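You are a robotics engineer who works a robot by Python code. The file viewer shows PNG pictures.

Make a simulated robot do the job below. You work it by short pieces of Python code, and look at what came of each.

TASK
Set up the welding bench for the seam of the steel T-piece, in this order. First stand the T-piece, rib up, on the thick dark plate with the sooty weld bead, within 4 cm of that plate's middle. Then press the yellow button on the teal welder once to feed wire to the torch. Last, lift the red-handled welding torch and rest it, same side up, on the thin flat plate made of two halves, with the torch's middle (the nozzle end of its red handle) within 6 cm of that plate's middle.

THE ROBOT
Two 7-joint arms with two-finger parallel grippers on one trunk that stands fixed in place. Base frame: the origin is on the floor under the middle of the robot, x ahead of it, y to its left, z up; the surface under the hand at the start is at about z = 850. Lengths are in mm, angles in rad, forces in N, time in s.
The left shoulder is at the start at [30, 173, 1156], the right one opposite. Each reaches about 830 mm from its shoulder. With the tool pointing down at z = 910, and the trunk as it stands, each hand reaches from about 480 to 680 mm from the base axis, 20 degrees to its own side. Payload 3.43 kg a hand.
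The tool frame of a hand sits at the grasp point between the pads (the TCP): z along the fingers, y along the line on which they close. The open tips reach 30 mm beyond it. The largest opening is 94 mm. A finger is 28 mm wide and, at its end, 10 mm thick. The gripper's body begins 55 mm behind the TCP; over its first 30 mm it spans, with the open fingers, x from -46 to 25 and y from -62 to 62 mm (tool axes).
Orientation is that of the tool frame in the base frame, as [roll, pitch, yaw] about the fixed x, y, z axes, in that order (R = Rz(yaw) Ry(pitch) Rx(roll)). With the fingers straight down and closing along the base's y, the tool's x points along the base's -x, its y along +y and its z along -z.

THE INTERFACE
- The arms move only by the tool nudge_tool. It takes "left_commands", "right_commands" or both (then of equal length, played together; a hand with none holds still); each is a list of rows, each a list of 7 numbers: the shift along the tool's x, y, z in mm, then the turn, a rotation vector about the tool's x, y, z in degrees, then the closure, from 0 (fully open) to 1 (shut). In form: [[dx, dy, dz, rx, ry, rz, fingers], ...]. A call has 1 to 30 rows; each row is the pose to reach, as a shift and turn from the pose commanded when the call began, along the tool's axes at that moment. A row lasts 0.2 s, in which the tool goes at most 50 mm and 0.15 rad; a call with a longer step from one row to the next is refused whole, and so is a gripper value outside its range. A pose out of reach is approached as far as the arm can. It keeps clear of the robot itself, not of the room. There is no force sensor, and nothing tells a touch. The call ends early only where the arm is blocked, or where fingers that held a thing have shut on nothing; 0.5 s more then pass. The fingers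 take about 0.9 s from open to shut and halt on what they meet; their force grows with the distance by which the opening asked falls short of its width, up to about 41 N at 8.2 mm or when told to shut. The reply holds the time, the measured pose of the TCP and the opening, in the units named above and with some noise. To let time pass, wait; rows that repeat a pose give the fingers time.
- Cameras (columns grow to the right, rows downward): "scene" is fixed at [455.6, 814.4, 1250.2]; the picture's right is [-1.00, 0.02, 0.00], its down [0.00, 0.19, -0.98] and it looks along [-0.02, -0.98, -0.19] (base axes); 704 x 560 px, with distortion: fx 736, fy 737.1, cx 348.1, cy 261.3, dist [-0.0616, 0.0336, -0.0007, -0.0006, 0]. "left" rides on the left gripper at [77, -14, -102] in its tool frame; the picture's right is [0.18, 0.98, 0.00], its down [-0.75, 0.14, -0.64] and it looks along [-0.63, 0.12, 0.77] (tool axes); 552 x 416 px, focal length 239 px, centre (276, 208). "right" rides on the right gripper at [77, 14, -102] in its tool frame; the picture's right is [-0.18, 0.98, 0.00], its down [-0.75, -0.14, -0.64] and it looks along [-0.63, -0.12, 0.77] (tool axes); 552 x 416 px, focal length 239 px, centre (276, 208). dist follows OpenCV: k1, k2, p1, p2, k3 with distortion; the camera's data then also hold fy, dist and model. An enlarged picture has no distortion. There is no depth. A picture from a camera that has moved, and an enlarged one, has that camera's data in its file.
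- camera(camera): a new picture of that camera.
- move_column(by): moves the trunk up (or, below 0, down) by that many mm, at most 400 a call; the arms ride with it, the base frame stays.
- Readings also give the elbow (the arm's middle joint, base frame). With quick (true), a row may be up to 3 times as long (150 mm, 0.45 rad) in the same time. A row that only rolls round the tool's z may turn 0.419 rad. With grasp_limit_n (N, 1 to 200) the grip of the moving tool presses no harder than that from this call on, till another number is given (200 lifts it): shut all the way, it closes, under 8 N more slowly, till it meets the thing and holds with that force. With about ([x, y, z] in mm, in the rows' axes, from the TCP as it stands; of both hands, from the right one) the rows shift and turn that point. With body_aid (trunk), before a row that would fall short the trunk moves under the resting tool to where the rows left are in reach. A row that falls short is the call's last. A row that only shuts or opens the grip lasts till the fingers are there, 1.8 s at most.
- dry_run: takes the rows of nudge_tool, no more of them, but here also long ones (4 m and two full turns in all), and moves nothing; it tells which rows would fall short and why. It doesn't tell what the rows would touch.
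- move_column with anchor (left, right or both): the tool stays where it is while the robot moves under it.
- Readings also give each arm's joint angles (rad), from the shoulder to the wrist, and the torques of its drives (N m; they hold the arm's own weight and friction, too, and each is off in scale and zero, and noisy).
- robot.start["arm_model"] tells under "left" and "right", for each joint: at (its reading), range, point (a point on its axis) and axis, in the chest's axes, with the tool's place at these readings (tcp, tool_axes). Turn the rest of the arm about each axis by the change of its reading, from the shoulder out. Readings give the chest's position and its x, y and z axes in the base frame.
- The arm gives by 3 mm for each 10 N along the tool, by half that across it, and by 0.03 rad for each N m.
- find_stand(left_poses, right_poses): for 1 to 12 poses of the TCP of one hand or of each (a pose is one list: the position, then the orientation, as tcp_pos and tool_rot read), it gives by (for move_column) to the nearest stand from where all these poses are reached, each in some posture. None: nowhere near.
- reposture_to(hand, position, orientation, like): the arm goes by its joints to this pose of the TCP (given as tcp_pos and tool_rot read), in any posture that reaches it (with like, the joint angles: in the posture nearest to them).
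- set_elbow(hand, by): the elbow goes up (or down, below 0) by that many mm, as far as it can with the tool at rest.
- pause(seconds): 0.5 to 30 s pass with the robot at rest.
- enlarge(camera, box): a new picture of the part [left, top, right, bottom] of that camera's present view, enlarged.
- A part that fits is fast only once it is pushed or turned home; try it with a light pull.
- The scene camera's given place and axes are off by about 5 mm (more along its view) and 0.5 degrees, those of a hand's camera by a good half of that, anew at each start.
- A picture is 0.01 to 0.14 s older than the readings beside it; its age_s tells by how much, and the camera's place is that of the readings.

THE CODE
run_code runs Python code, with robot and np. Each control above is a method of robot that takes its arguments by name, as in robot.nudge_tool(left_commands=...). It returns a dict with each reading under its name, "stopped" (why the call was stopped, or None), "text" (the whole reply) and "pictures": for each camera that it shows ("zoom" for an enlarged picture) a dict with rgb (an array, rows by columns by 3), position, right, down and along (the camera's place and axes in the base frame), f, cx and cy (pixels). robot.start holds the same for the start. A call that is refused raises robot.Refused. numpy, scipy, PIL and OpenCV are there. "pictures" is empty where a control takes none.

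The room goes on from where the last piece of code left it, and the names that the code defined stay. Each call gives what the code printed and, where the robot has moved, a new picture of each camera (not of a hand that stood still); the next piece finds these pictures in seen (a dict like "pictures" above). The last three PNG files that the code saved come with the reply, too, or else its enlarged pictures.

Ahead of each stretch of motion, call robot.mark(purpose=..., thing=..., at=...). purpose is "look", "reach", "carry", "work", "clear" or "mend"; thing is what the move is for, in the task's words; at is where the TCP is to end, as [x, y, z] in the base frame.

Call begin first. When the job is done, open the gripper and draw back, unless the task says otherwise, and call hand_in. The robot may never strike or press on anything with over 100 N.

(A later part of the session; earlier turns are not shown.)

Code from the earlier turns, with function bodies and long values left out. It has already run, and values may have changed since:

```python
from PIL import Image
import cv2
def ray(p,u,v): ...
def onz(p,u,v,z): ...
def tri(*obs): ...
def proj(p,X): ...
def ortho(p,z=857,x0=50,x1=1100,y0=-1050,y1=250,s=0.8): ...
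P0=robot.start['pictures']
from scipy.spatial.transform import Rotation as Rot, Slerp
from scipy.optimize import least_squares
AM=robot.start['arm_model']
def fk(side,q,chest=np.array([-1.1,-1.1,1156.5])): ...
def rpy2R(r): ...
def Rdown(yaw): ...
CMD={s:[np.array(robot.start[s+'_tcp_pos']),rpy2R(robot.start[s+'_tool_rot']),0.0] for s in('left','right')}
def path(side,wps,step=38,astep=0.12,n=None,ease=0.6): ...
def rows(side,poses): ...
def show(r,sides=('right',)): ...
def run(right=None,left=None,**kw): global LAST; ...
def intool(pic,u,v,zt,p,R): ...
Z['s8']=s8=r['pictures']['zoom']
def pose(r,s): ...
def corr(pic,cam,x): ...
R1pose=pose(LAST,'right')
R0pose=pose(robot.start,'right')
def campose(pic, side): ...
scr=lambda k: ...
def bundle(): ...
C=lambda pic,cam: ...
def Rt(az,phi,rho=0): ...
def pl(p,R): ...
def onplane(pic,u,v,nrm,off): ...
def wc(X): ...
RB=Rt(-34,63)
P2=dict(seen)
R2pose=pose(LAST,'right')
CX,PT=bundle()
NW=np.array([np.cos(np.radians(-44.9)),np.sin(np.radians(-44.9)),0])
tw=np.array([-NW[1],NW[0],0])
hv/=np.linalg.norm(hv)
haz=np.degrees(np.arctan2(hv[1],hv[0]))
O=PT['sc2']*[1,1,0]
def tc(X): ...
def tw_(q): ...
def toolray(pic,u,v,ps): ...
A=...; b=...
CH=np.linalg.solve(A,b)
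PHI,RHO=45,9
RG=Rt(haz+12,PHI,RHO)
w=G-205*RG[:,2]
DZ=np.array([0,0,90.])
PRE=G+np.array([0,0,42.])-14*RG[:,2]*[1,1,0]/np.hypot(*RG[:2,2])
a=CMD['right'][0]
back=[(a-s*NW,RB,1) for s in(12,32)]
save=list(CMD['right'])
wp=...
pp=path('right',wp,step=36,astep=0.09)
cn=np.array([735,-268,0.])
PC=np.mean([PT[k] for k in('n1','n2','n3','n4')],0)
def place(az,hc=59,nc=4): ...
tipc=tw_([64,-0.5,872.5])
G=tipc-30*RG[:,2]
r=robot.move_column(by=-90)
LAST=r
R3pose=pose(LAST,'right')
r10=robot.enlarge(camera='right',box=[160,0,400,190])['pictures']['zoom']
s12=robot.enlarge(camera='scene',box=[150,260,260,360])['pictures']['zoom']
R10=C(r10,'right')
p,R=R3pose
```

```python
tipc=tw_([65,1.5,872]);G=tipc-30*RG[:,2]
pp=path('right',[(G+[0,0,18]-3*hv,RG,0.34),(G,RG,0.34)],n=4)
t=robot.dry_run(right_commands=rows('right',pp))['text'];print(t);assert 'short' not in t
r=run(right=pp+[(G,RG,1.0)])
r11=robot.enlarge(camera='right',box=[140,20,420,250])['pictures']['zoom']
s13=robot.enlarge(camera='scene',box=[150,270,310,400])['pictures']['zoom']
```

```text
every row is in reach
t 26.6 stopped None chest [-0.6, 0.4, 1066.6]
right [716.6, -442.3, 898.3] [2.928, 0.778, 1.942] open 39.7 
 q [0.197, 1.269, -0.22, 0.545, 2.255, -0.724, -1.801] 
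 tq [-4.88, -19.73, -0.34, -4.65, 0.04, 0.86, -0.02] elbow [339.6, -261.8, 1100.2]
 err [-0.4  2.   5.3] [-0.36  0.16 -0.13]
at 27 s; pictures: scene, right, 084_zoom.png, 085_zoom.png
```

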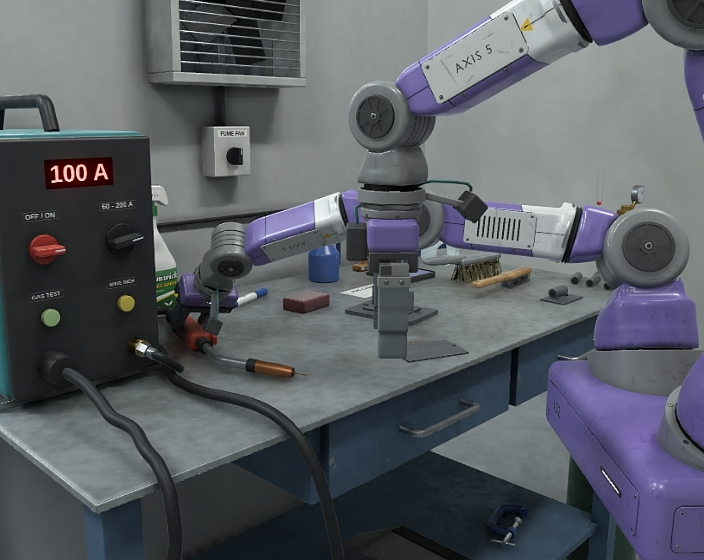

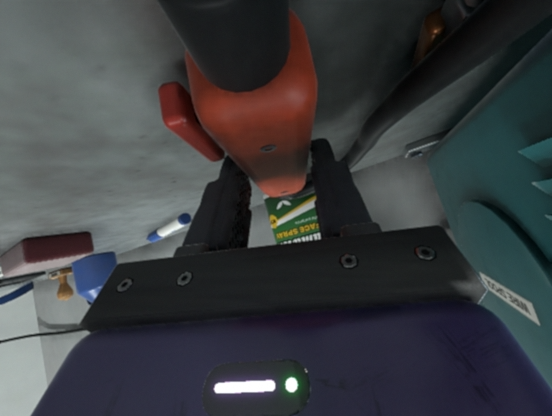

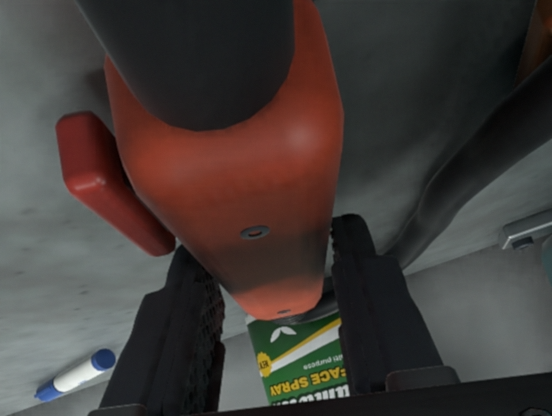

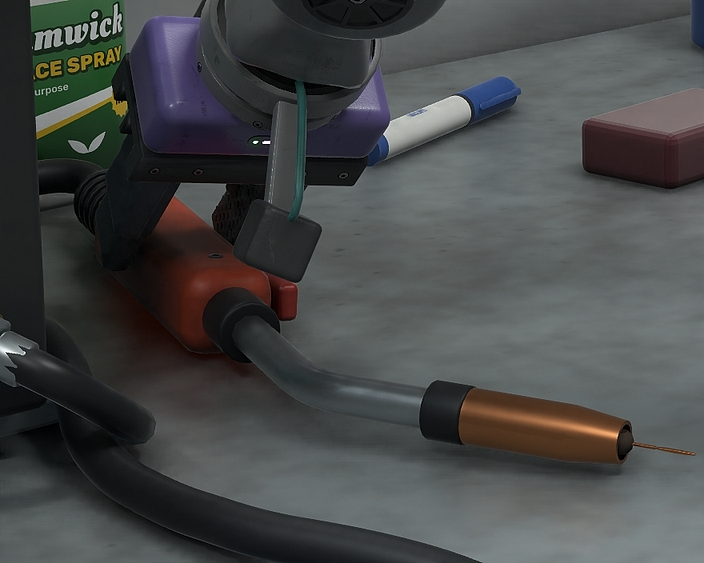

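```python
TM={'sc2':[0,0,17.6],'sc1':[99.8,0,17.6],'tip':[-214.3,-88,0.5],'collar':[-48.5,0,-0.5],'tr':[31.6,-27.9,5.8],'tf':[-11.9,-27.4,6.0]}
def fit_torch(obs,x0):
    def res(x):
        Rr=Rot.from_euler('ZYX',x[3:],degrees=True).as_matrix();out=[]
        for k,pic,u,v,s in obs:
            o,d=ray(pic,u,v);X=x[:3]+Rr@np.array(TM[k]);out+=list(np.cross(X-o,d)/s)
        return out
    so=least_squares(res,x0);print('torch',so.x.round(1),'rms',np.sqrt(np.mean(so.fun**2)).round(2))
    return so.x[:3],Rot.from_euler('ZYX',so.x[3:],degrees=True).as_matrix()
R11,S13=C(r11,'right'),C(s13,'scene')
to,tR=fit_torch([('sc2',R11,255,232.5,.5),('sc1',R11,284,311,1),('tr',R11,163,251,1.5),('tf',R11,88,182,1.5),('sc2',S13,215,256,2),('tip',S13,624,440,2),('collar',S13,253,332,2)],np.r_[700,-405,866,-60,0,0])
p,R=pose(LAST,'right')
for sy in(-19.85,19.85):
    print(sy,[(tR.T@(p+R@np.array([sx,sy,sz])-to)).round(1) for sx,sz in[(14,30),(-14,30),(14,5)]])
print('housing',(tR.T@(p+R@CH-to)).round(1))
print('y axis in torch',(tR.T@R[:,1]).round(3))
r=robot.enlarge(camera='right',box=[200,120,350,215])
r=robot.enlarge(camera='scene',box=[155,295,235,365])
```

```text
torch [ 7.015e+02 -4.025e+02  8.702e+02 -6.260e+01 -1.000e-01  4.700e+00] rms 0.48
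-19.85 [array([ 54.4, -19.8,  -4.1]), array([ 74.2, -20.3,  15.6]), array([ 36.8, -21.8,  13.5])]
19.85 [array([52.7, 19.8, -1.3]), array([72.5, 19.2, 18.4]), array([35.1, 17.8, 16.3])]
housing [-97.6   4.9  49.3]
y axis in torch [-0.043  0.997  0.07 ]
at 27 s; pictures: 087_zoom.png, 088_zoom.png
```

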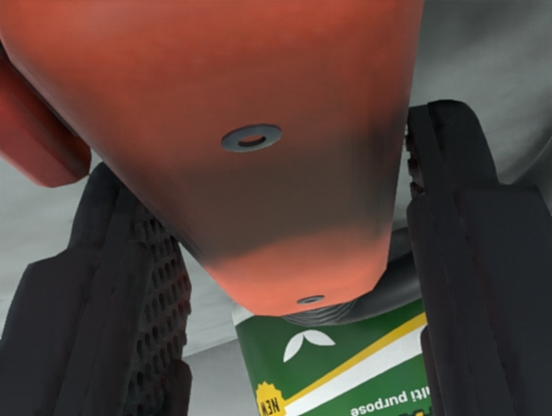

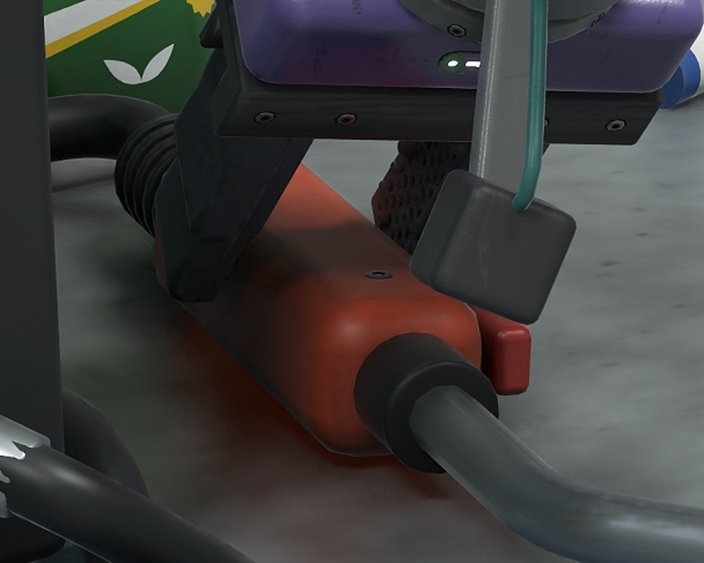

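```python
F,RF=place(3)
robot.mark(purpose='carry',thing='red-handled welding torch',at=[float(v) for v in F.round(0)])
def tp(tip,az,rho,phi=45): R_=Rt(az,phi,rho);return (np.array(tip,float)-30*R_[:,2],R_,1.0)
pp=path('right',[tp(tipc+[-4,1,16],-60,8),tp(tipc+[-26,6,36],-60,3)],n=5)
t=robot.dry_run(right_commands=rows('right',pp))['text'];print(t);assert 'short' not in t
r=run(right=pp)
r12=robot.enlarge(camera='right',box=[140,20,420,250])['pictures']['zoom']
s14=robot.enlarge(camera='scene',box=[150,255,340,400])['pictures']['zoom']
```

```text
every row is in reach
t 28.8 stopped None chest [0.2, -1.2, 1067.0]
right [692.3, -436.2, 928.0] [3.064, 0.788, 2.035] open 39.7 
 q [0.12, 1.112, -0.265, 0.789, 2.189, -0.759, -1.751] 
 tq [-9.9, -28.35, -1.07, -10.45, -1.09, 0.63, 0.03] elbow [332.7, -254.5, 1155.3]
 err [-0.6  0.9 -1.2] [-0.14 -0.23 -0.26]
at 29 s; pictures: scene, right, 091_zoom.png, 092_zoom.png
```

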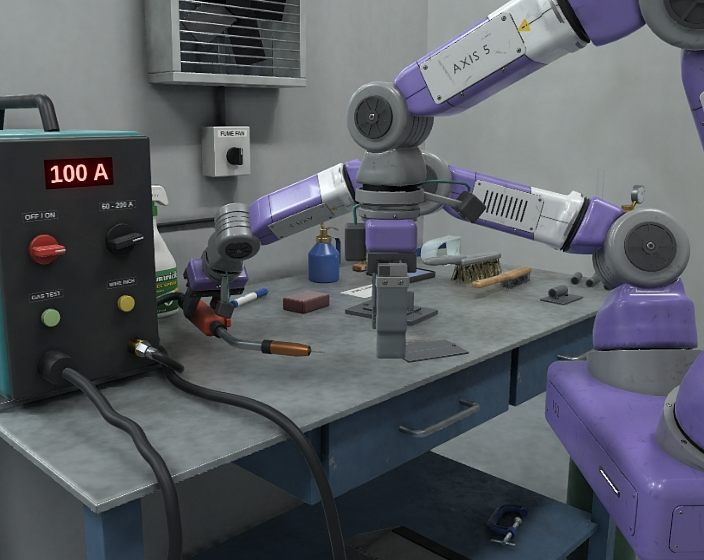

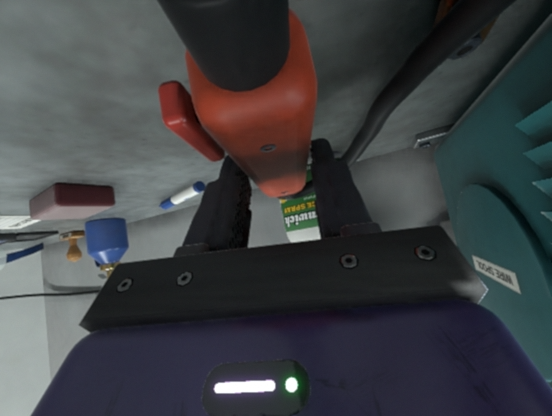

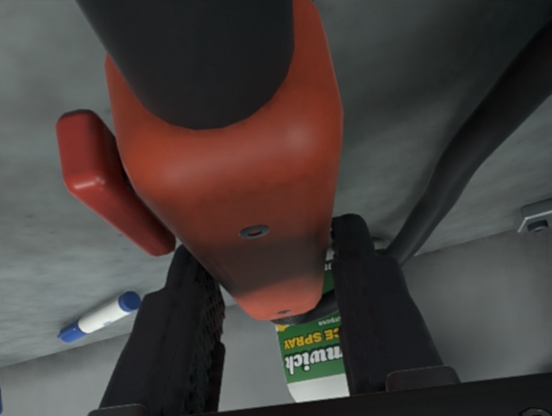

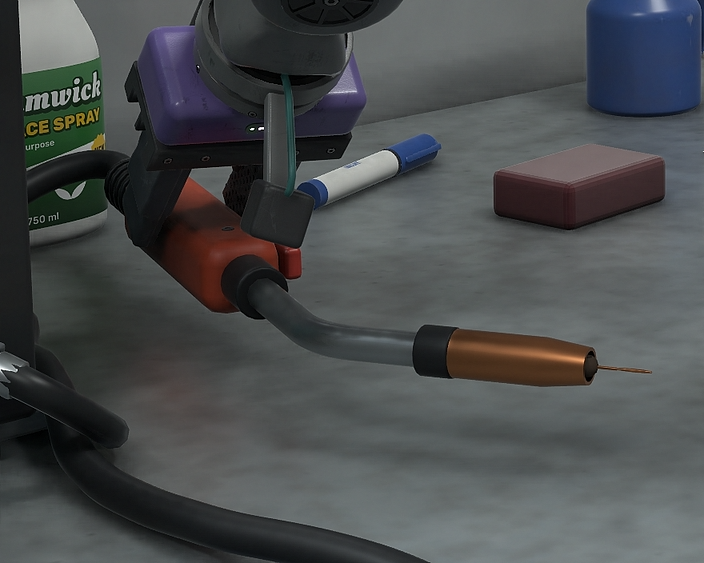

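```python
R12,S14=C(r12,'right'),C(s14,'scene')
to,tR=fit_torch([('sc2',R12,255,231.5,.5),('sc1',R12,284,312,1),('tr',R12,163,250,1.5),('tf',R12,88,181,1.5),('sc2',S14,228,229,2),('tip',S14,590,366,2),('collar',S14,260,293,2)],np.r_[680,-400,900,-60,0,0])
p,R=pose(LAST,'right');Hp=tR.T@(p-to);HR=tR.T@R
def TP(o,az,pitch=0,roll=0,g=1.0):
    Rr=Rot.from_euler('ZYX',[az,pitch,roll],degrees=True).as_matrix();return (np.array(o,float)+Rr@Hp,Rr@HR,g)
OF=np.array([PC[0]-4,PC[1]+3,871.])
pp=path('right',[TP([620,-382,924],-58),TP([530,-375,932],-41),TP([410,-378,926],-17),TP(OF+[16,3,36],-2),TP(OF+[0,0,14],0)],step=28,astep=0.07)
t=robot.dry_run(right_commands=rows('right',pp+[TP(OF,0)]))['text'];print(len(pp),t);assert 'short' not in t
robot.mark(purpose='carry',thing='red-handled welding torch',at=[float(v) for v in TP(OF,0)[0].round(0)])
r=run(right=pp)
r13=robot.enlarge(camera='right',box=[140,20,420,250])['pictures']['zoom']
s15=robot.enlarge(camera='scene',box=[290,270,570,400])['pictures']['zoom']
```

```text
torch [ 6.748e+02 -3.971e+02  8.997e+02 -6.290e+01 -4.000e-01 -5.000e-01] rms 0.17
23 every row is in reach
t 33.7 stopped None chest [-0.4, 0.6, 1066.4]
right [334.4, -396.1, 914.1] [3.038, 0.755, 3.08] open 38.2 
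 q [1.688, 0.243, 0.82, 2.417, -1.253, -0.298, 0.274] 
 tq [-3.01, -12.22, 2.25, -2.77, -0.91, -2.5, -0.92] elbow [44.8, -374.9, 1319.2]
 err [-3.1 -0.2  1.1] [ 0.59  1.46 -2.02]
at 34 s; pictures: scene, right, 096_zoom.png, 097_zoom.png
```

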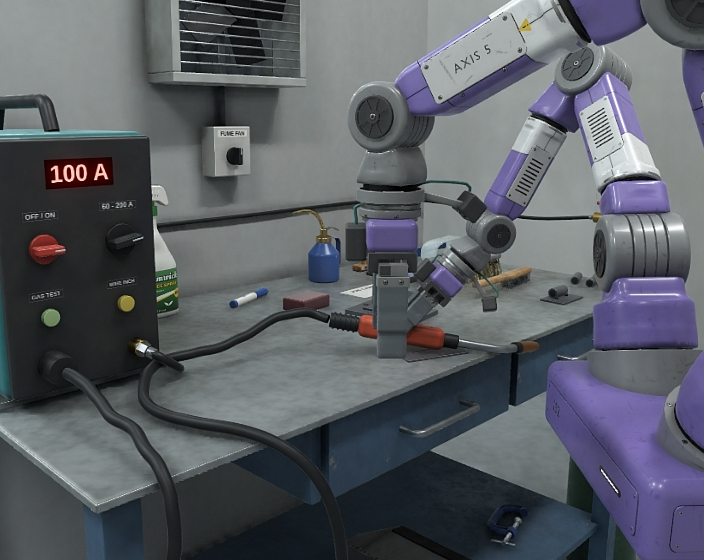

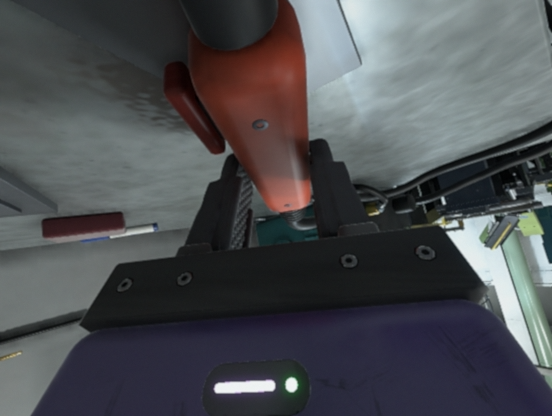

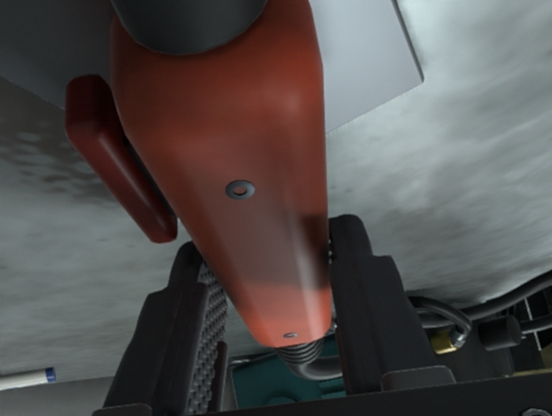

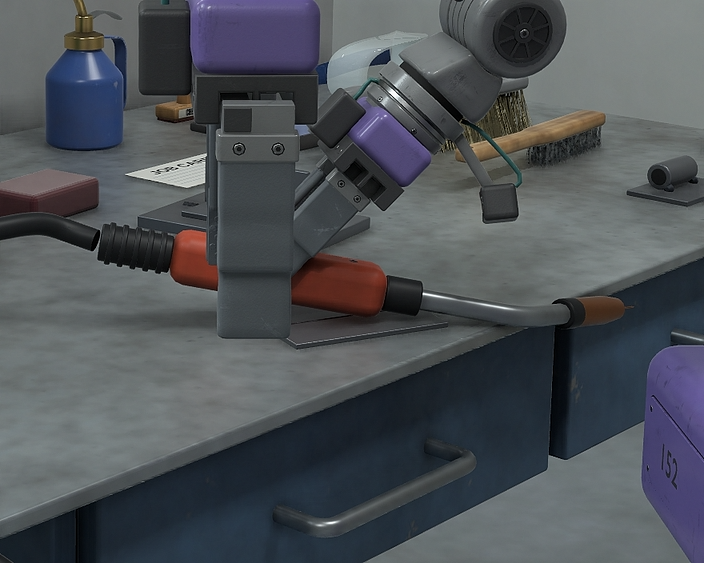

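```python
P4=dict(seen)
R13,S15=C(r13,'right'),C(s15,'scene')
to,tR=fit_torch([('sc2',R13,240,189,.5),('sc1',R13,290,335,1),('tr',R13,165,238,1.5),('tf',R13,88,112,1.5),('sc2',S15,356,261,1.5),('tip',S15,621,308,1.5),('collar',S15,421,299,1.5)],np.r_[295,-393,880,0,0,0])
for k,v in[('tip',TM['tip']),('bend',[-127,0,0]),('front bottom',[-22,0,-17.5]),('rear',[170,0,0])]: print(k,(to+tR@np.array(v)).round(1))
s16=robot.enlarge(camera='scene',box=[110,290,350,470])['pictures']['zoom']
s17=robot.enlarge(camera='scene',box=[400,300,550,385])['pictures']['zoom']
l5=robot.camera(camera='left')['pictures']['left']
Image.fromarray(s16['rgb']).save('a.png');Image.fromarray(s17['rgb']).save('b.png');Image.fromarray(l5['rgb']).resize((1104,832)).save('c.png')
```

```text
torch [ 295.3 -392.6  879.6   -1.5  -10.1    4.9] rms 0.64
tip [  83.3 -474.9  835. ]
bend [ 170.3 -389.4  857.3]
front bottom [ 276.7 -390.6  858.6]
rear [ 462.6 -396.8  909.4]
at 35 s; pictures: a.png, b.png, c.png
```

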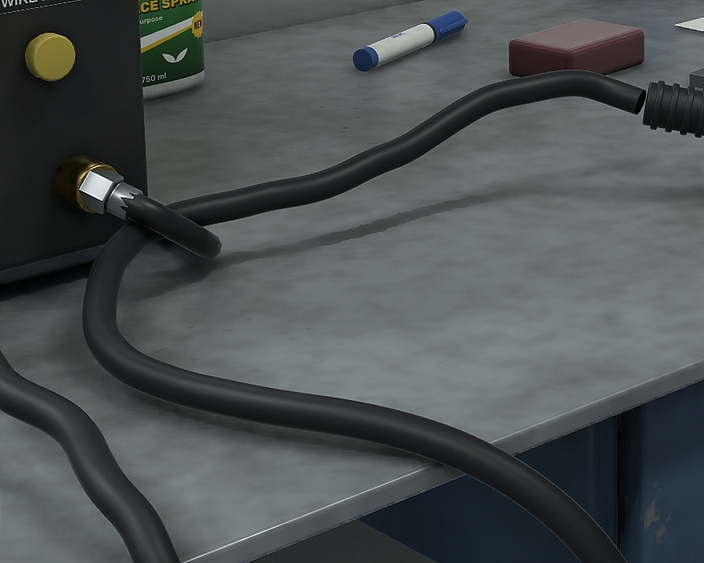

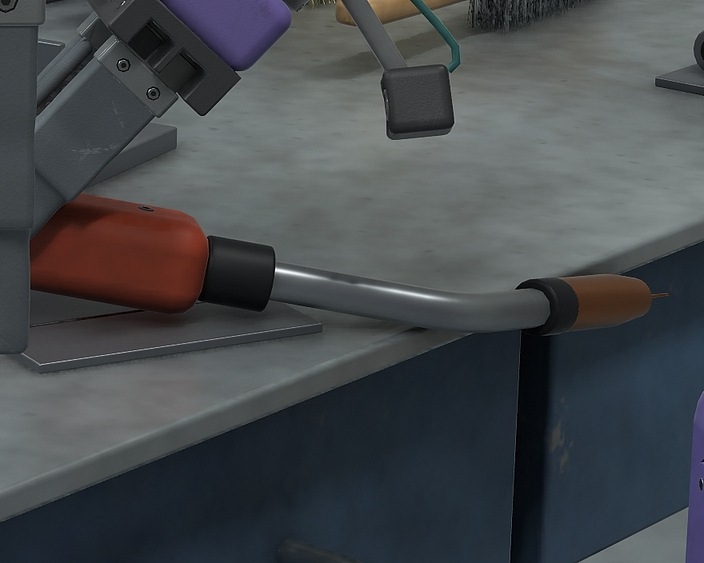

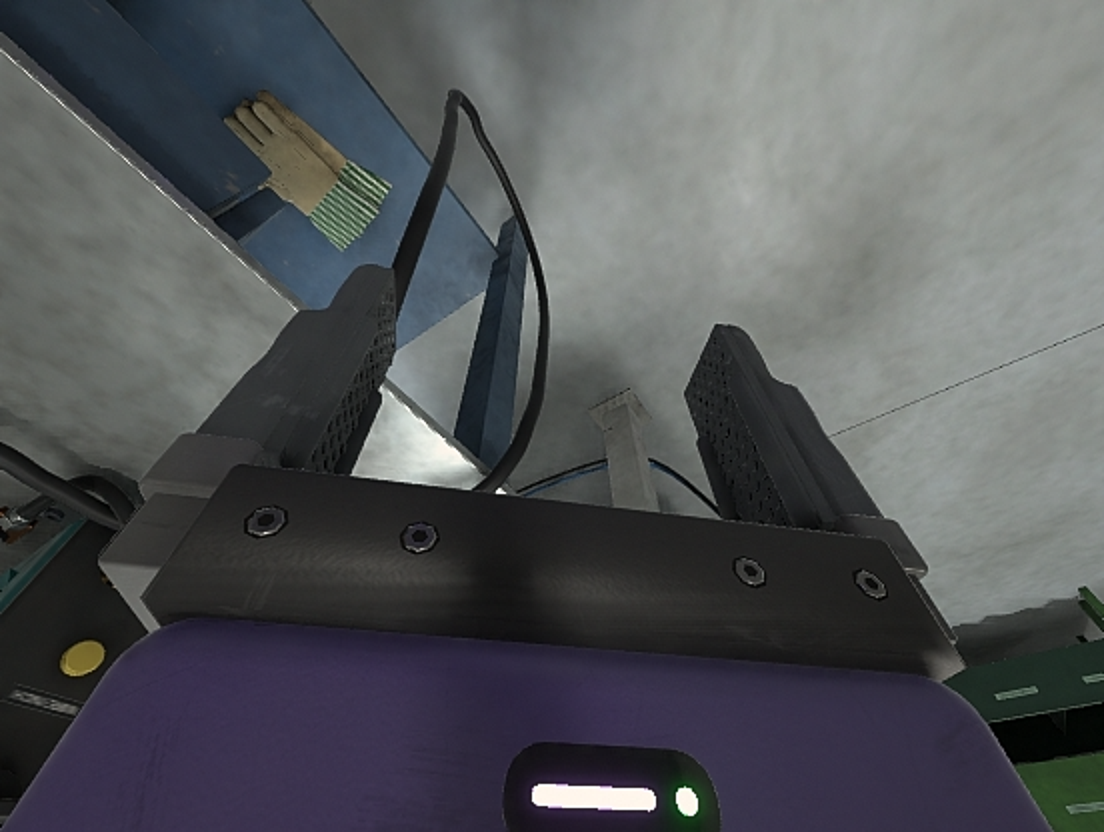

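```python
NL=[([0.524,-0.236,0.012,2.107,-0.335,1.117,-0.386],[-1.12,-7.55,0.88,-5.58,0.07,0.03,0.04]),
([0.548,0.581,-0.094,1.585,-0.321,0.799,0.428],[-3.85,-17.23,0.44,-4.89,0.12,-0.11,0.06]),
([0.967,0.757,0.038,1.086,-0.269,1.026,-0.202],[-3.28,-20.93,0.3,-5.9,0.09,0.17,0.05]),
([-0.449,1.302,-0.726,1.257,1.482,-0.443,-0.742],[-6.56,-19.8,-2.97,-5.44,-0.32,-1.01,0.11]),
([-0.445,1.311,-0.649,1.173,1.606,-0.513,-0.909],[-7.5,-21.31,-2.58,-5.3,-0.41,-0.95,0.14]),
([0.143,1.121,-0.234,0.759,2.208,-0.7,-1.724],[-8.06,-23.02,-0.61,-6.51,-0.48,0.54,0.11]),
([0.127,1.121,-0.271,0.761,2.246,-0.689,-1.737],[-6.87,-22.04,-0.8,-7.17,-0.45,0.55,0.13]),
([0.588,0.749,-0.108,1.522,-0.321,0.682,0.415],[-4.99,-19.64,0.25,-3.9,0.04,-0.04,0.1])]
def frames(q):
    m=AM['right'];R=np.eye(3);t=np.zeros(3);out=[]
    for i in range(7):
        p=np.array(m['point'][i]);a=np.array(m['axis'][i]);a=a/np.linalg.norm(a)
        P=R@p+t;A=R@a
        Ri=Rot.from_rotvec(a*(q[i]-m['at'][i])).as_matrix();t=t+R@(p-Ri@p);R=R@Ri
        out.append((P/1000,A))
    return out,(R@np.array(m['tcp'])+t)/1000,R@np.array(m['tool_axes']).T
def reg(q):
    f,tcp,R=frames(q);g=np.array([0,0,9.81]);Y=np.zeros((7,7))
    for j in range(7):
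        P,A=f[j]
        if j<3: Y[j,0]=A@np.cross(f[3][0]-P,g);Y[j,1]=A@np.cross(f[2][0]-P,g) if j<2 else 0
        if j<5: Y[j,2]=A@np.cross(f[5][0]-P,g);Y[j,3]=A@np.cross(f[4][0]-P,g) if j<4 else 0
        for k in range(3): Y[j,4+k]=A@np.cross(R[:,k]*0.1,g)
    return Y
W=1/np.array([.8,.9,.4,.6,.1,.12,.05])
A=np.vstack([np.hstack([reg(q),np.eye(7)])*W[:,None] for q,_ in NL]+[np.hstack([np.eye(7)*0.1,np.diag(W)])]);b=np.r_[np.concatenate([np.array(t)*W for _,t in NL]),np.zeros(7)]
th=np.linalg.lstsq(A,b,rcond=None)[0];print(th.round(2),'res',((A@th-b)[:-7].reshape(-1,7)/W).std(0).round(2))
def wrench(q,tq):
    res=np.array(tq)-reg(q)@th[:7]-th[7:];f,tcp,R=frames(q)
    J=np.array([np.r_[np.cross(A_,tcp-P),A_] for P,A_ in f])
    w=np.linalg.lstsq(-J*W[:,None],res*W,rcond=None)[0];cov=np.linalg.inv((J*W[:,None]).T@(J*W[:,None]))
    print('res',res.round(2),'\n F',w[:3].round(1),'M',w[3:].round(2),'sd',np.sqrt(np.diag(cov)).round(2));return w
wrench([0.993,0.836,0.04,1.072,-0.278,0.958,-0.211],[-4.01,-25.01,0.45,-6.42,0.07,-0.12,0.05])
wrench([0.12,1.112,-0.265,0.789,2.189,-0.759,-1.751],[-9.9,-28.35,-1.07,-10.45,-1.09,0.63,0.03])
wrench(LAST['right_joint angles'],LAST['right_joint torques'])
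r14=robot.enlarge(camera='right',box=[250,100,552,290])['pictures']['zoom']
l6=robot.enlarge(camera='left',box=[0,190,130,350])['pictures']['zoom']
s18=robot.enlarge(camera='scene',box=[115,320,235,420])['pictures']['zoom']
```

```text
[-5.810e+00  2.882e+01  2.270e+00 -2.800e-01  5.000e-02  1.000e-01
  1.590e+00 -4.100e-01 -3.200e+00 -5.200e-01  1.300e-01  4.000e-02
 -2.000e-02  5.000e-02] res [0.44 0.61 0.16 0.31 0.05 0.09 0.02]
res [-0.43 -3.39  0.04 -1.2  -0.03 -0.17  0.  ] 
 F [ 2.5 -2.5 -5.9] M [0.67 0.6  0.  ] sd [3.44 4.71 1.83 0.98 0.73 0.05]
res [-2.71 -5.98 -0.24 -3.61 -0.47  0.3  -0.09] 
 F [ -2.3   0.4 -10.3] M [-0.76 -0.76  0.1 ] sd [8.41 2.2  1.45 0.35 1.17 0.89]
res [-1.6  -1.27  0.9  -0.32 -1.04 -1.44 -1.04] 
 F [ 4.7 -0.4 -3.9] M [ 0.41  1.57 -0.91] sd [2.98 2.29 4.31 0.53 0.44 0.5 ]
at 35 s; pictures: 102_zoom.png, 103_zoom.png, 104_zoom.png
```

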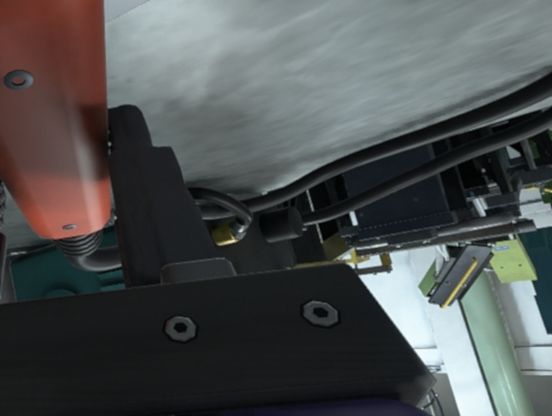

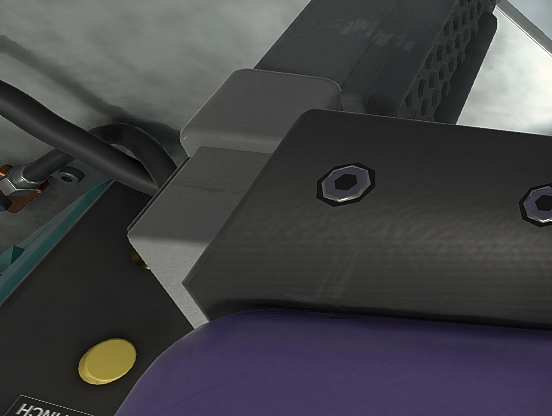

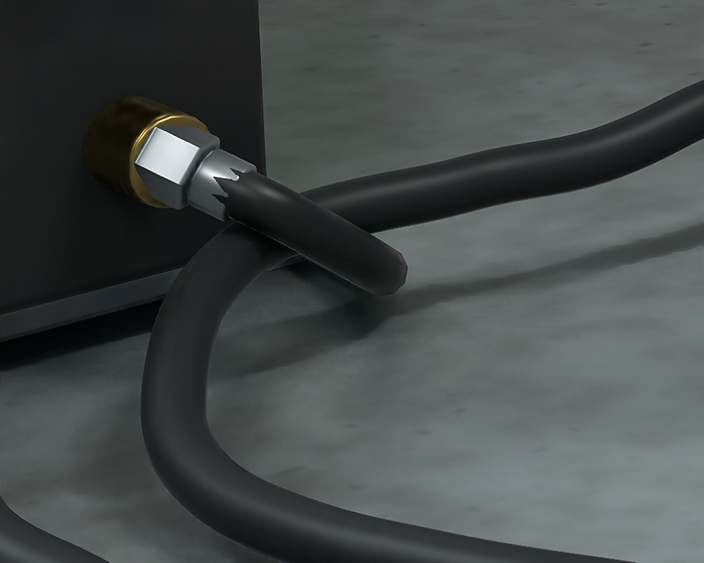

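```python
S17=C(s17,'scene')
print('edge',[(onz(S17,*uv,849)@np.array([.7071,-.7071,0])).round(1) for uv in[(0,497),(300,379),(700,218)]])
p,R=pose(LAST,'right');Hp=tR.T@(p-to);HR=tR.T@R
for sy in(-19,19): print(sy,[(tR.T@(p+R@np.array([sx,sy,sz])-to)).round(1) for sx,sz in[(14,30),(-14,30),(14,5)]])
pp=path('right',[TP(OF+[2,-2,10],-2,1,0)],n=5)
t=robot.dry_run(right_commands=rows('right',pp))['text'];print(len(pp),t,pp[-1][0]);assert 'short' not in t
robot.mark(purpose='carry',thing='red-handled welding torch',at=[float(v) for v in TP(OF,-2)[0].round(0)])
r=run(right=pp)
wrench(LAST['right_joint angles'],LAST['right_joint torques'])
r15=robot.enlarge(camera='right',box=[140,20,420,250])['pictures']['zoom']
s19=robot.enlarge(camera='scene',box=[290,270,570,400])['pictures']['zoom']
```

```text
edge [np.float64(409.2), np.float64(409.4), np.float64(412.6)]
-19 [array([ 49.8, -19.3,  -5.5]), array([ 73.2, -18.7,   9.9]), array([ 36.1, -19.4,  15.5])]
19 [array([49. , 18.7, -5.7]), array([72.4, 19.3,  9.6]), array([35.3, 18.5, 15.2])]
5 every row is in reach [ 341.59758158 -397.18314956  907.41625521]
t 36.5 stopped None chest [0.0, 0.1, 1066.3]
right [342.0, -399.1, 910.2] [3.139, 0.57, 3.111] open 37.8 
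 q [1.461, 0.194, 0.721, 2.37, -1.112, -0.049, 0.26] 
 tq [-4.02, -14.13, 2.56, -3.12, -0.44, -2.0, -0.58] elbow [61.0, -360.5, 1331.4]
 err [ 0.4 -1.9  2.8] [ 0.43 -0.49 -0.9 ]
res [-2.34 -2.81  1.33 -0.03 -0.53 -1.19 -0.68] 
 F [  1.7 -13.5   3.9] M [5.54 2.73 2.68] sd [3.96 6.06 8.56 2.85 1.   1.78]
at 36 s; pictures: scene, right, 107_zoom.png, 108_zoom.png
```

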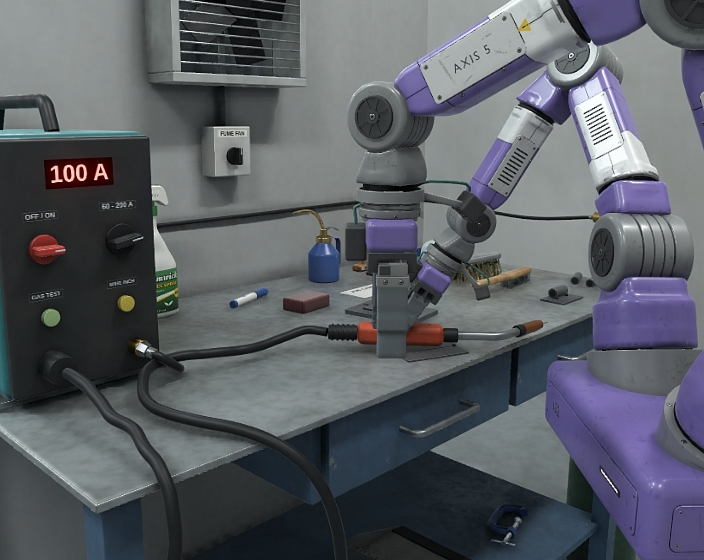

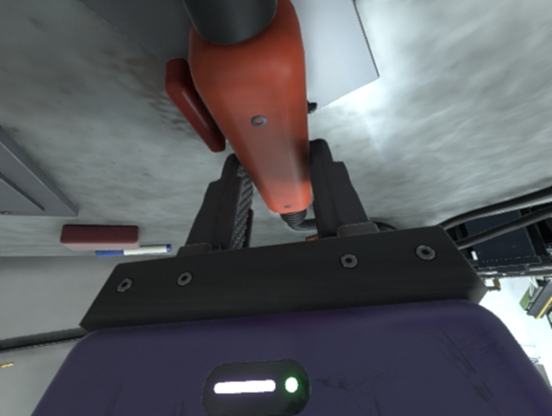

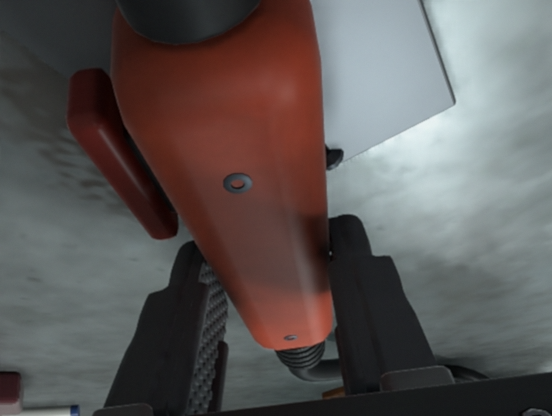

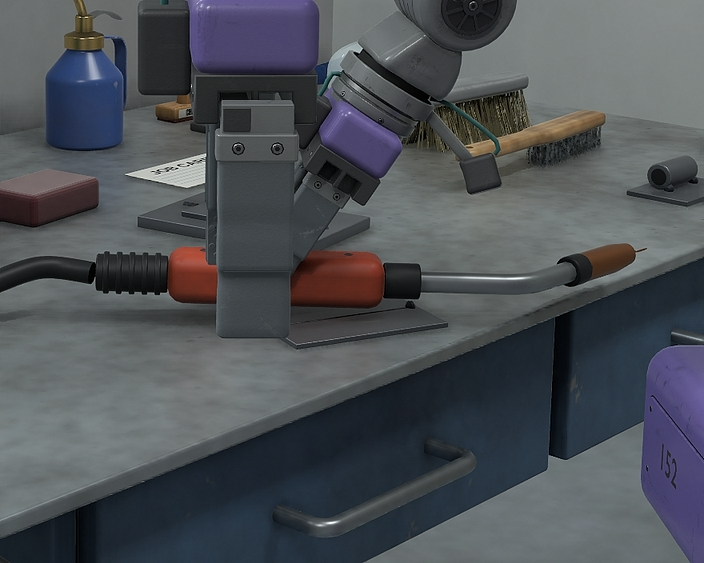

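```python
for i in range(2):
    r=robot.pause(seconds=1.0);LAST=r;show(r)
f,tcp,R=frames(LAST['right_joint angles'])
for P,A_ in f: print(A_.round(2),np.cross(A_,tcp-P).round(3))
r15=robot.enlarge(camera='right',box=[140,20,420,250])['pictures']['zoom']
s20=robot.enlarge(camera='scene',box=[120,300,370,450])['pictures']['zoom']
r16=robot.enlarge(camera='right',box=[250,185,340,250])['pictures']['zoom']
```

```text
t 37.5 stopped None chest [0.0, 0.2, 1066.3]
right [341.9, -399.0, 910.2] [3.139, 0.57, 3.111] open 37.8 
 q [1.461, 0.194, 0.721, 2.372, -1.112, -0.049, 0.26] 
 tq [-3.89, -13.27, 2.5, -3.34, -0.48, -1.79, -0.53] elbow [61.0, -360.5, 1331.4]
 err [ 0.3 -1.8  2.8] [ 0.43 -0.49 -0.9 ]
t 38.5 stopped None chest [0.0, 0.2, 1066.3]
right [341.9, -399.0, 910.2] [3.139, 0.57, 3.111] open 37.8 
 q [1.461, 0.194, 0.721, 2.372, -1.112, -0.049, 0.26] 
 tq [-3.76, -13.43, 2.72, -3.46, -0.5, -1.81, -0.52] elbow [61.0, -360.5, 1331.4]
 err [ 0.3 -1.8  2.8] [ 0.43 -0.49 -0.9 ]
[ 0.    0.34 -0.94] [-0.265 -0.292 -0.107]
[0.99 0.1  0.04] [-0.008  0.167 -0.256]
[ 0.02 -0.52  0.86] [0.273 0.269 0.156]
[0.68 0.64 0.37] [-0.253  0.385 -0.203]
[ 0.5  -0.03 -0.87] [ 0.002 -0.01   0.001]
[-0.19  0.97 -0.14] [-0.168 -0.048 -0.107]
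[ 0.54 -0.01 -0.84] [-0.  0. -0.]
at 38 s; pictures: scene, 112_zoom.png, 113_zoom.png, 114_zoom.png
```

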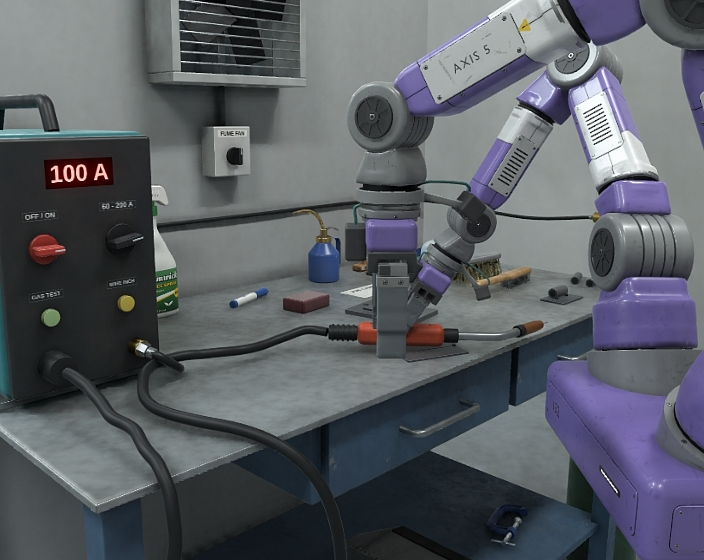

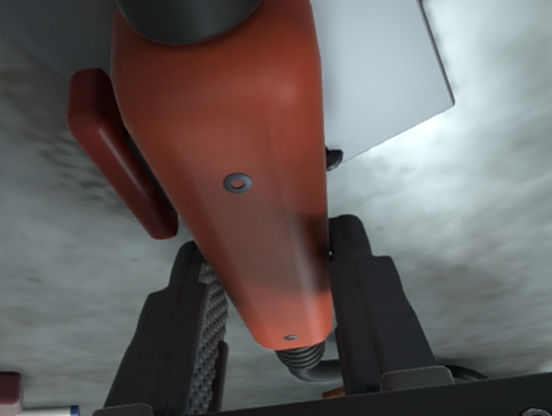

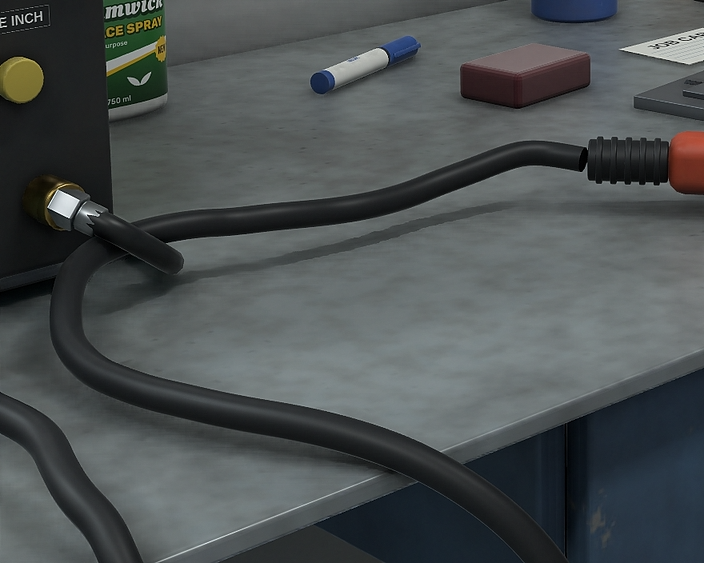

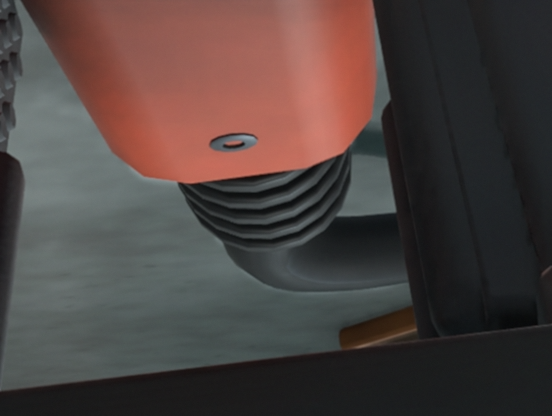

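```python
P5=dict(seen);P5['scene']=robot.camera(camera='scene')['pictures']['scene']
kw=dict(x0=50,x1=950,y0=-800,y1=200,s=0.9)
Image.fromarray(ortho(C(P5['scene'],'scene'),z=875,**kw)).save('a.png')
Image.fromarray(ortho(C(P0['scene'],'scene'),z=859,**kw)).save('b.png')
Image.fromarray(ortho(C(P0['left'],'left'),z=859,**kw)).save('c.png')
```

```text
at 38 s; pictures: a.png, b.png, c.png
```

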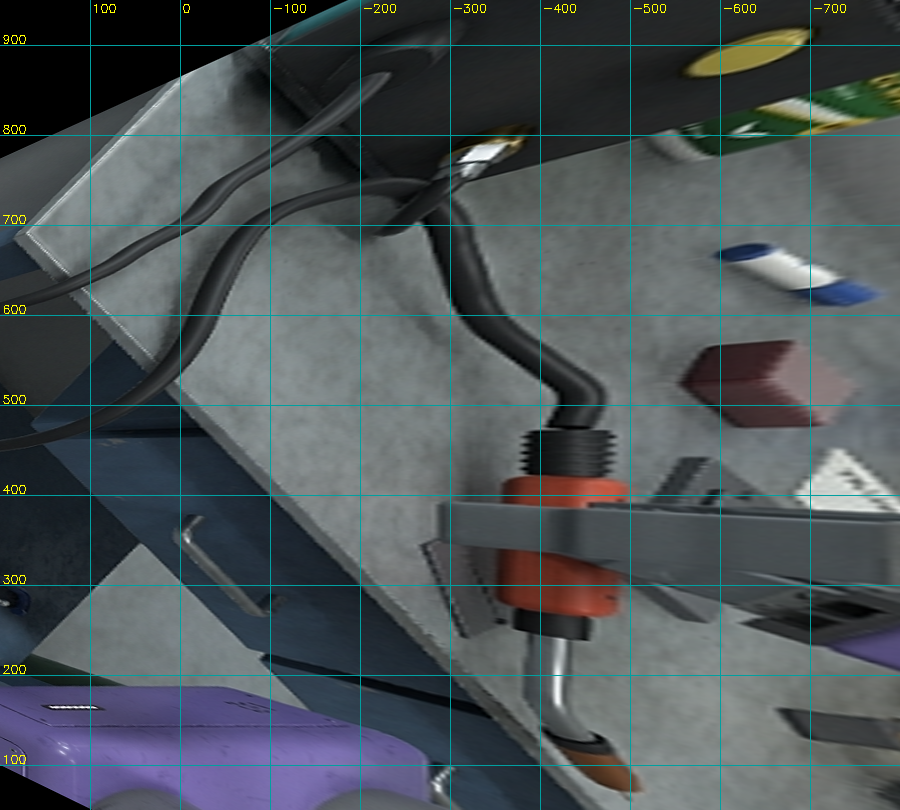

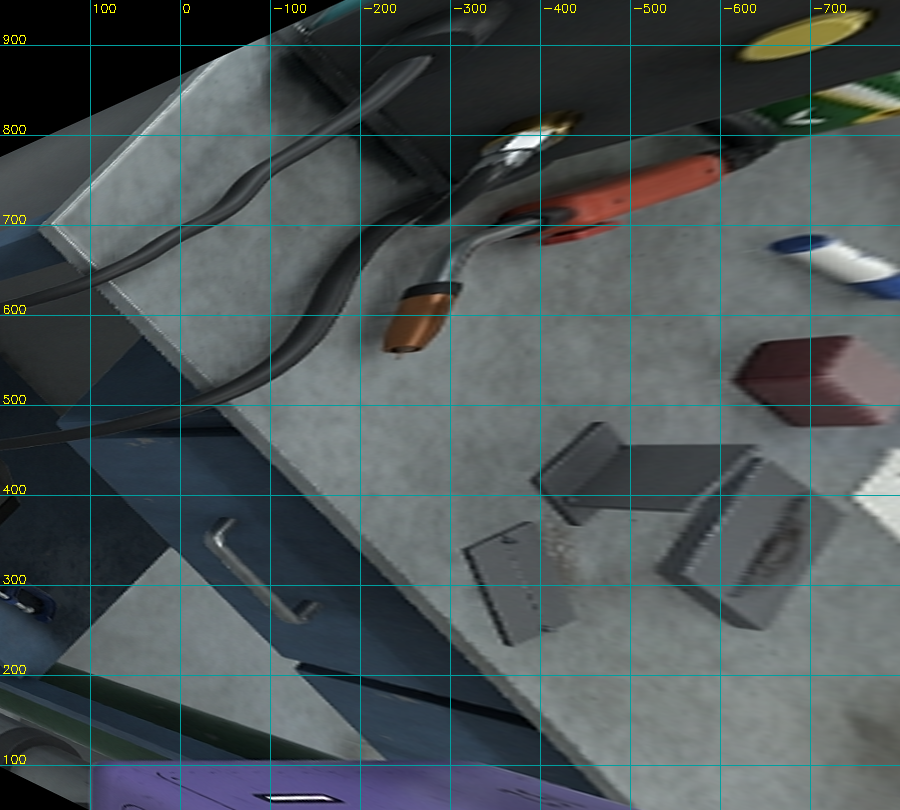

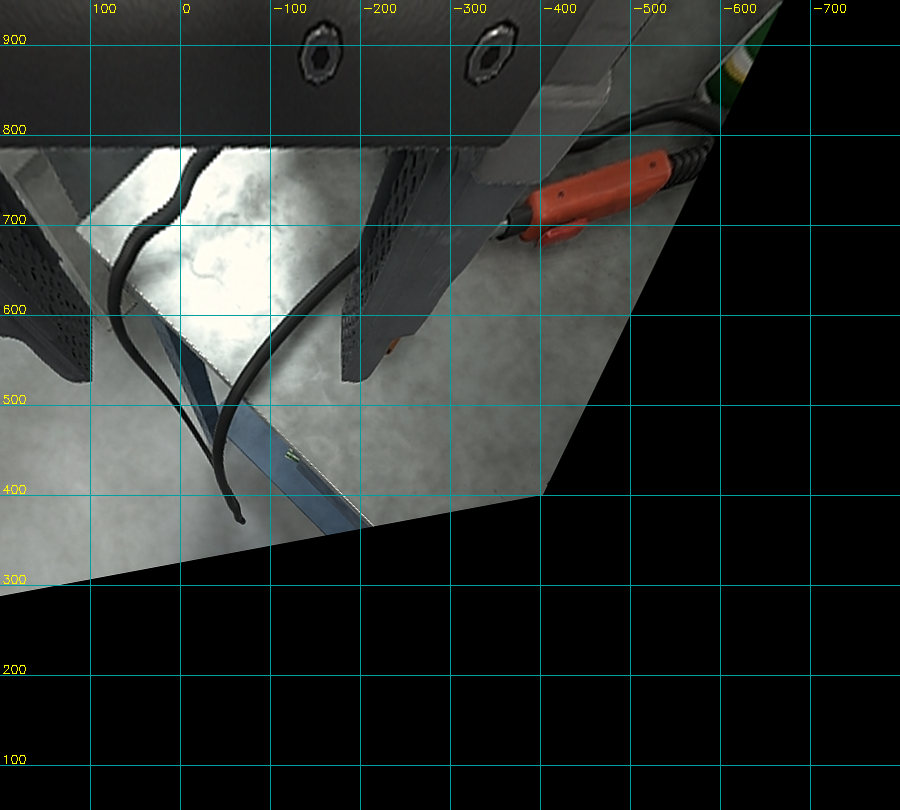

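```python
from scipy.interpolate import splprep,splev
rest=np.array([(762,-563),(772,-590),(792,-606),(815,-603),(831,-577),(828,-536),(808,-484),(793,-435),(758,-340),(718,-255),(670,-195),(600,-130),(520,-70),(470,-45)],float)
tck,_=splprep(rest.T,s=30);dd=np.array(splev(np.linspace(0,1,2000),tck)).T;sl=np.r_[0,np.cumsum(np.linalg.norm(np.diff(dd,axis=0),axis=1))]
N=26;ds=sl[-1]/N;rp=np.array([np.interp(np.arange(N+1)*ds,sl,dd[:,k]) for k in(0,1)]).T
th0=np.unwrap(np.r_[np.radians(haz),np.arctan2(*np.diff(rp,axis=0)[:,::-1].T)]);k0=np.diff(th0)
def rod(o,az,x0,kend=2e-6,krot=1/700):
    a=np.radians(az);st=np.array(o)+172*np.array([np.cos(a),np.sin(a)])
    def shape(dk):
        t=a+np.cumsum(k0+dk);return st+np.vstack([[0,0],np.cumsum(ds*np.c_[np.cos(t),np.sin(t)],0)]),t
    def res(dk):
        P,t=shape(dk);return np.r_[dk/np.sqrt(ds),np.sqrt(kend)*(P[-1]-rp[-1]),np.sqrt(krot)*(t[-1]-th0[-1])]
    so=least_squares(res,x0);P,t=shape(so.x);Fv=-kend*(P[-1]-rp[-1]);rr=st-(np.array(o)+45*np.array([np.cos(a),np.sin(a)]))
    return so.x,P,Fv*1000,so.x[0]/ds+rr[0]*Fv[1]-rr[1]*Fv[0]
x=np.zeros(N)
for s in np.linspace(0,1,8): x,P,Fv,M=rod((1-s)*O[:2]+s*np.array([296,-397]),haz*(1-s)-3*s,x)
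EI=-0.55/M
im=ortho(C(P5['scene'],'scene'),z=880,**kw)
for az in(-3,-15,-25,-35,-45,-55,-65,-75,-90,-110):
    x,P,Fv,M=rod([296,-397],az,x);print(az,(Fv*EI).round(2),round(M*EI,2))
    if az in(-3,-35,-65): cv2.polylines(im,[np.c_[(200-P[:,1])*.9,(950-P[:,0])*.9].astype(np.int32)],False,(255,255,0),1)
Image.fromarray(im).save('a.png')
print('chest corner',tri((C(P0['scene'],'scene'),556,304),(dict(C(P5['scene'],'scene'),position=C(P5['scene'],'scene')['position']+DZ),552,363)))
s21=robot.enlarge(camera='scene',box=[480,280,704,560])['pictures']['zoom'];Image.fromarray(s21['rgb']).save('b.png')
```

```text
-3 [ 0.98 -1.2 ] -0.55
-15 [ 0.79 -1.19] -0.48
-25 [ 0.65 -1.16] -0.42
-35 [ 0.52 -1.12] -0.37
-45 [ 0.4  -1.06] -0.32
-55 [ 0.29 -0.98] -0.26
-65 [ 0.2  -0.89] -0.21
-75 [ 0.13 -0.78] -0.17
-90 [ 0.06 -0.59] -0.11
-110 [ 0.02 -0.34] -0.04
chest corner (array([ 137.3, -199.7,  986.5]), [0.1, 0.1])
at 38 s; pictures: a.png, b.png
```

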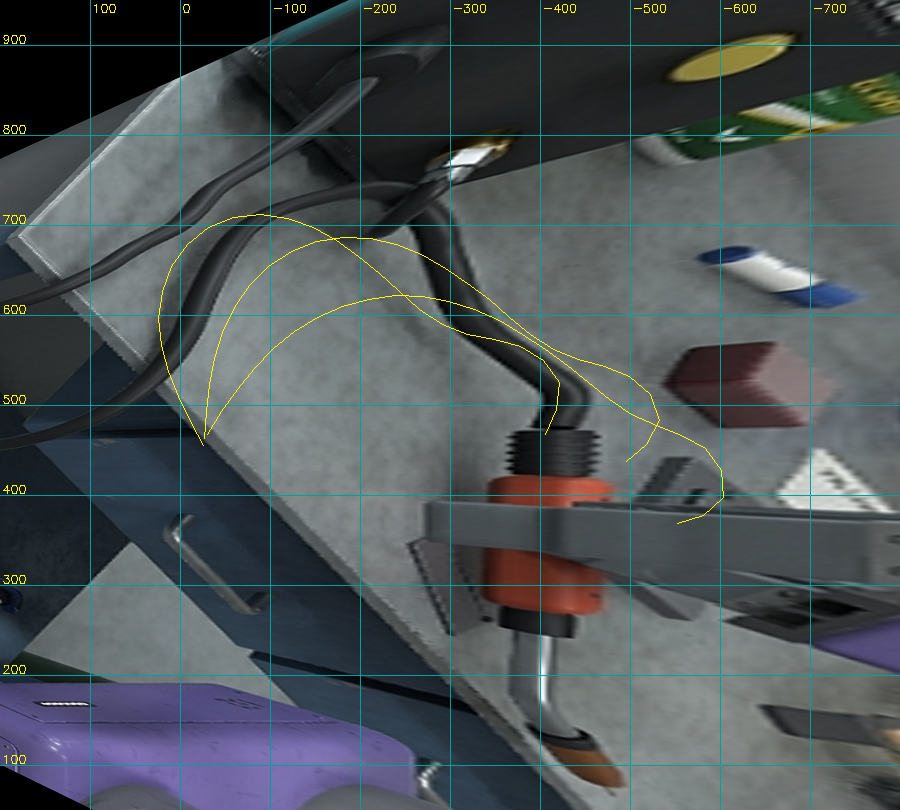

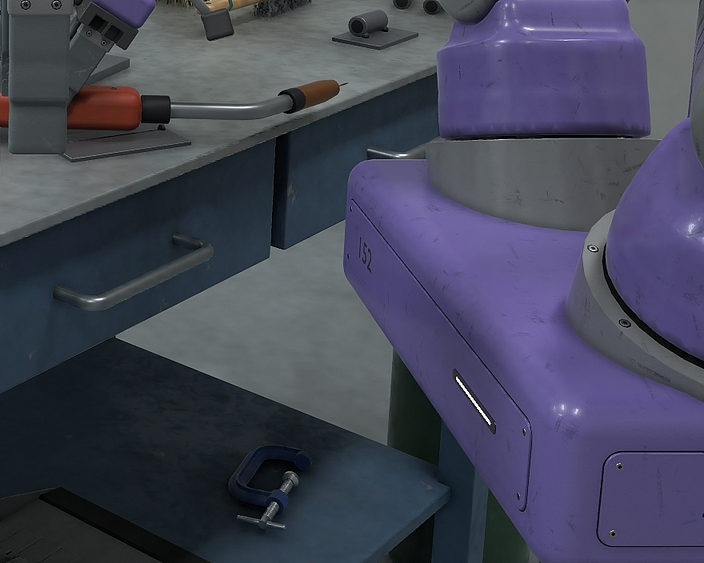

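```python
R15,S19=C(r15,'right'),C(s19,'scene')
to,tR=fit_torch([('sc2',R15,237.5,183,.5),('sc1',R15,291,338,1),('tr',R15,166,235,1.5),('tf',R15,90,104,1.5),('sc2',S19,348,253,1.5),('tip',S19,633,252,1.5),('collar',S19,421,281,1.5)],np.r_[295,-393,880,0,0,0])
p,R=pose(LAST,'right');Hp=tR.T@(p-to);HR=tR.T@R
robot.mark(purpose='mend',thing='red-handled welding torch',at=[float(v) for v in TP([296,-394,879],-21,1)[0].round(0)])
pp=path('right',[TP([296,-394,879],-21,1,0)],n=7)
t=robot.dry_run(right_commands=rows('right',pp))['text'];print(len(pp),t,pp[-1][0]);assert 'short' not in t
r=run(right=pp)
wrench(LAST['right_joint angles'],LAST['right_joint torques'])
r17=robot.enlarge(camera='right',box=[140,20,420,250])['pictures']['zoom']
s22=robot.enlarge(camera='scene',box=[120,300,370,450])['pictures']['zoom']
```

```text
torch [ 2.949e+02 -3.965e+02  8.810e+02 -2.600e+00 -2.000e-01  1.700e+00] rms 0.55
7 every row is in reach [ 340.65205434 -410.68564219  907.14270926]
t 40.2 stopped None chest [0.1, 0.5, 1066.3]
right [341.7, -408.0, 909.9] [-3.115, 0.549, 2.813] open 37.8 
 q [0.33, 0.169, -0.389, 2.414, -0.033, -0.175, -0.412] 
 tq [-1.46, -13.77, 0.28, -4.26, 0.0, -1.48, 0.09] elbow [108.5, -317.2, 1348.4]
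 err [1.  2.7 2.8] [ 0.25 -0.17  0.47]
res [ 0.68 -4.01 -0.14 -0.98 -0.02 -0.77 -0.01] 
 F [  6.3  -0.2 -10.9] M [-0.01  0.71 -0.17] sd [2.55 2.4  3.45 0.69 0.74 0.5 ]
at 40 s; pictures: scene, right, 120_zoom.png, 121_zoom.png
```

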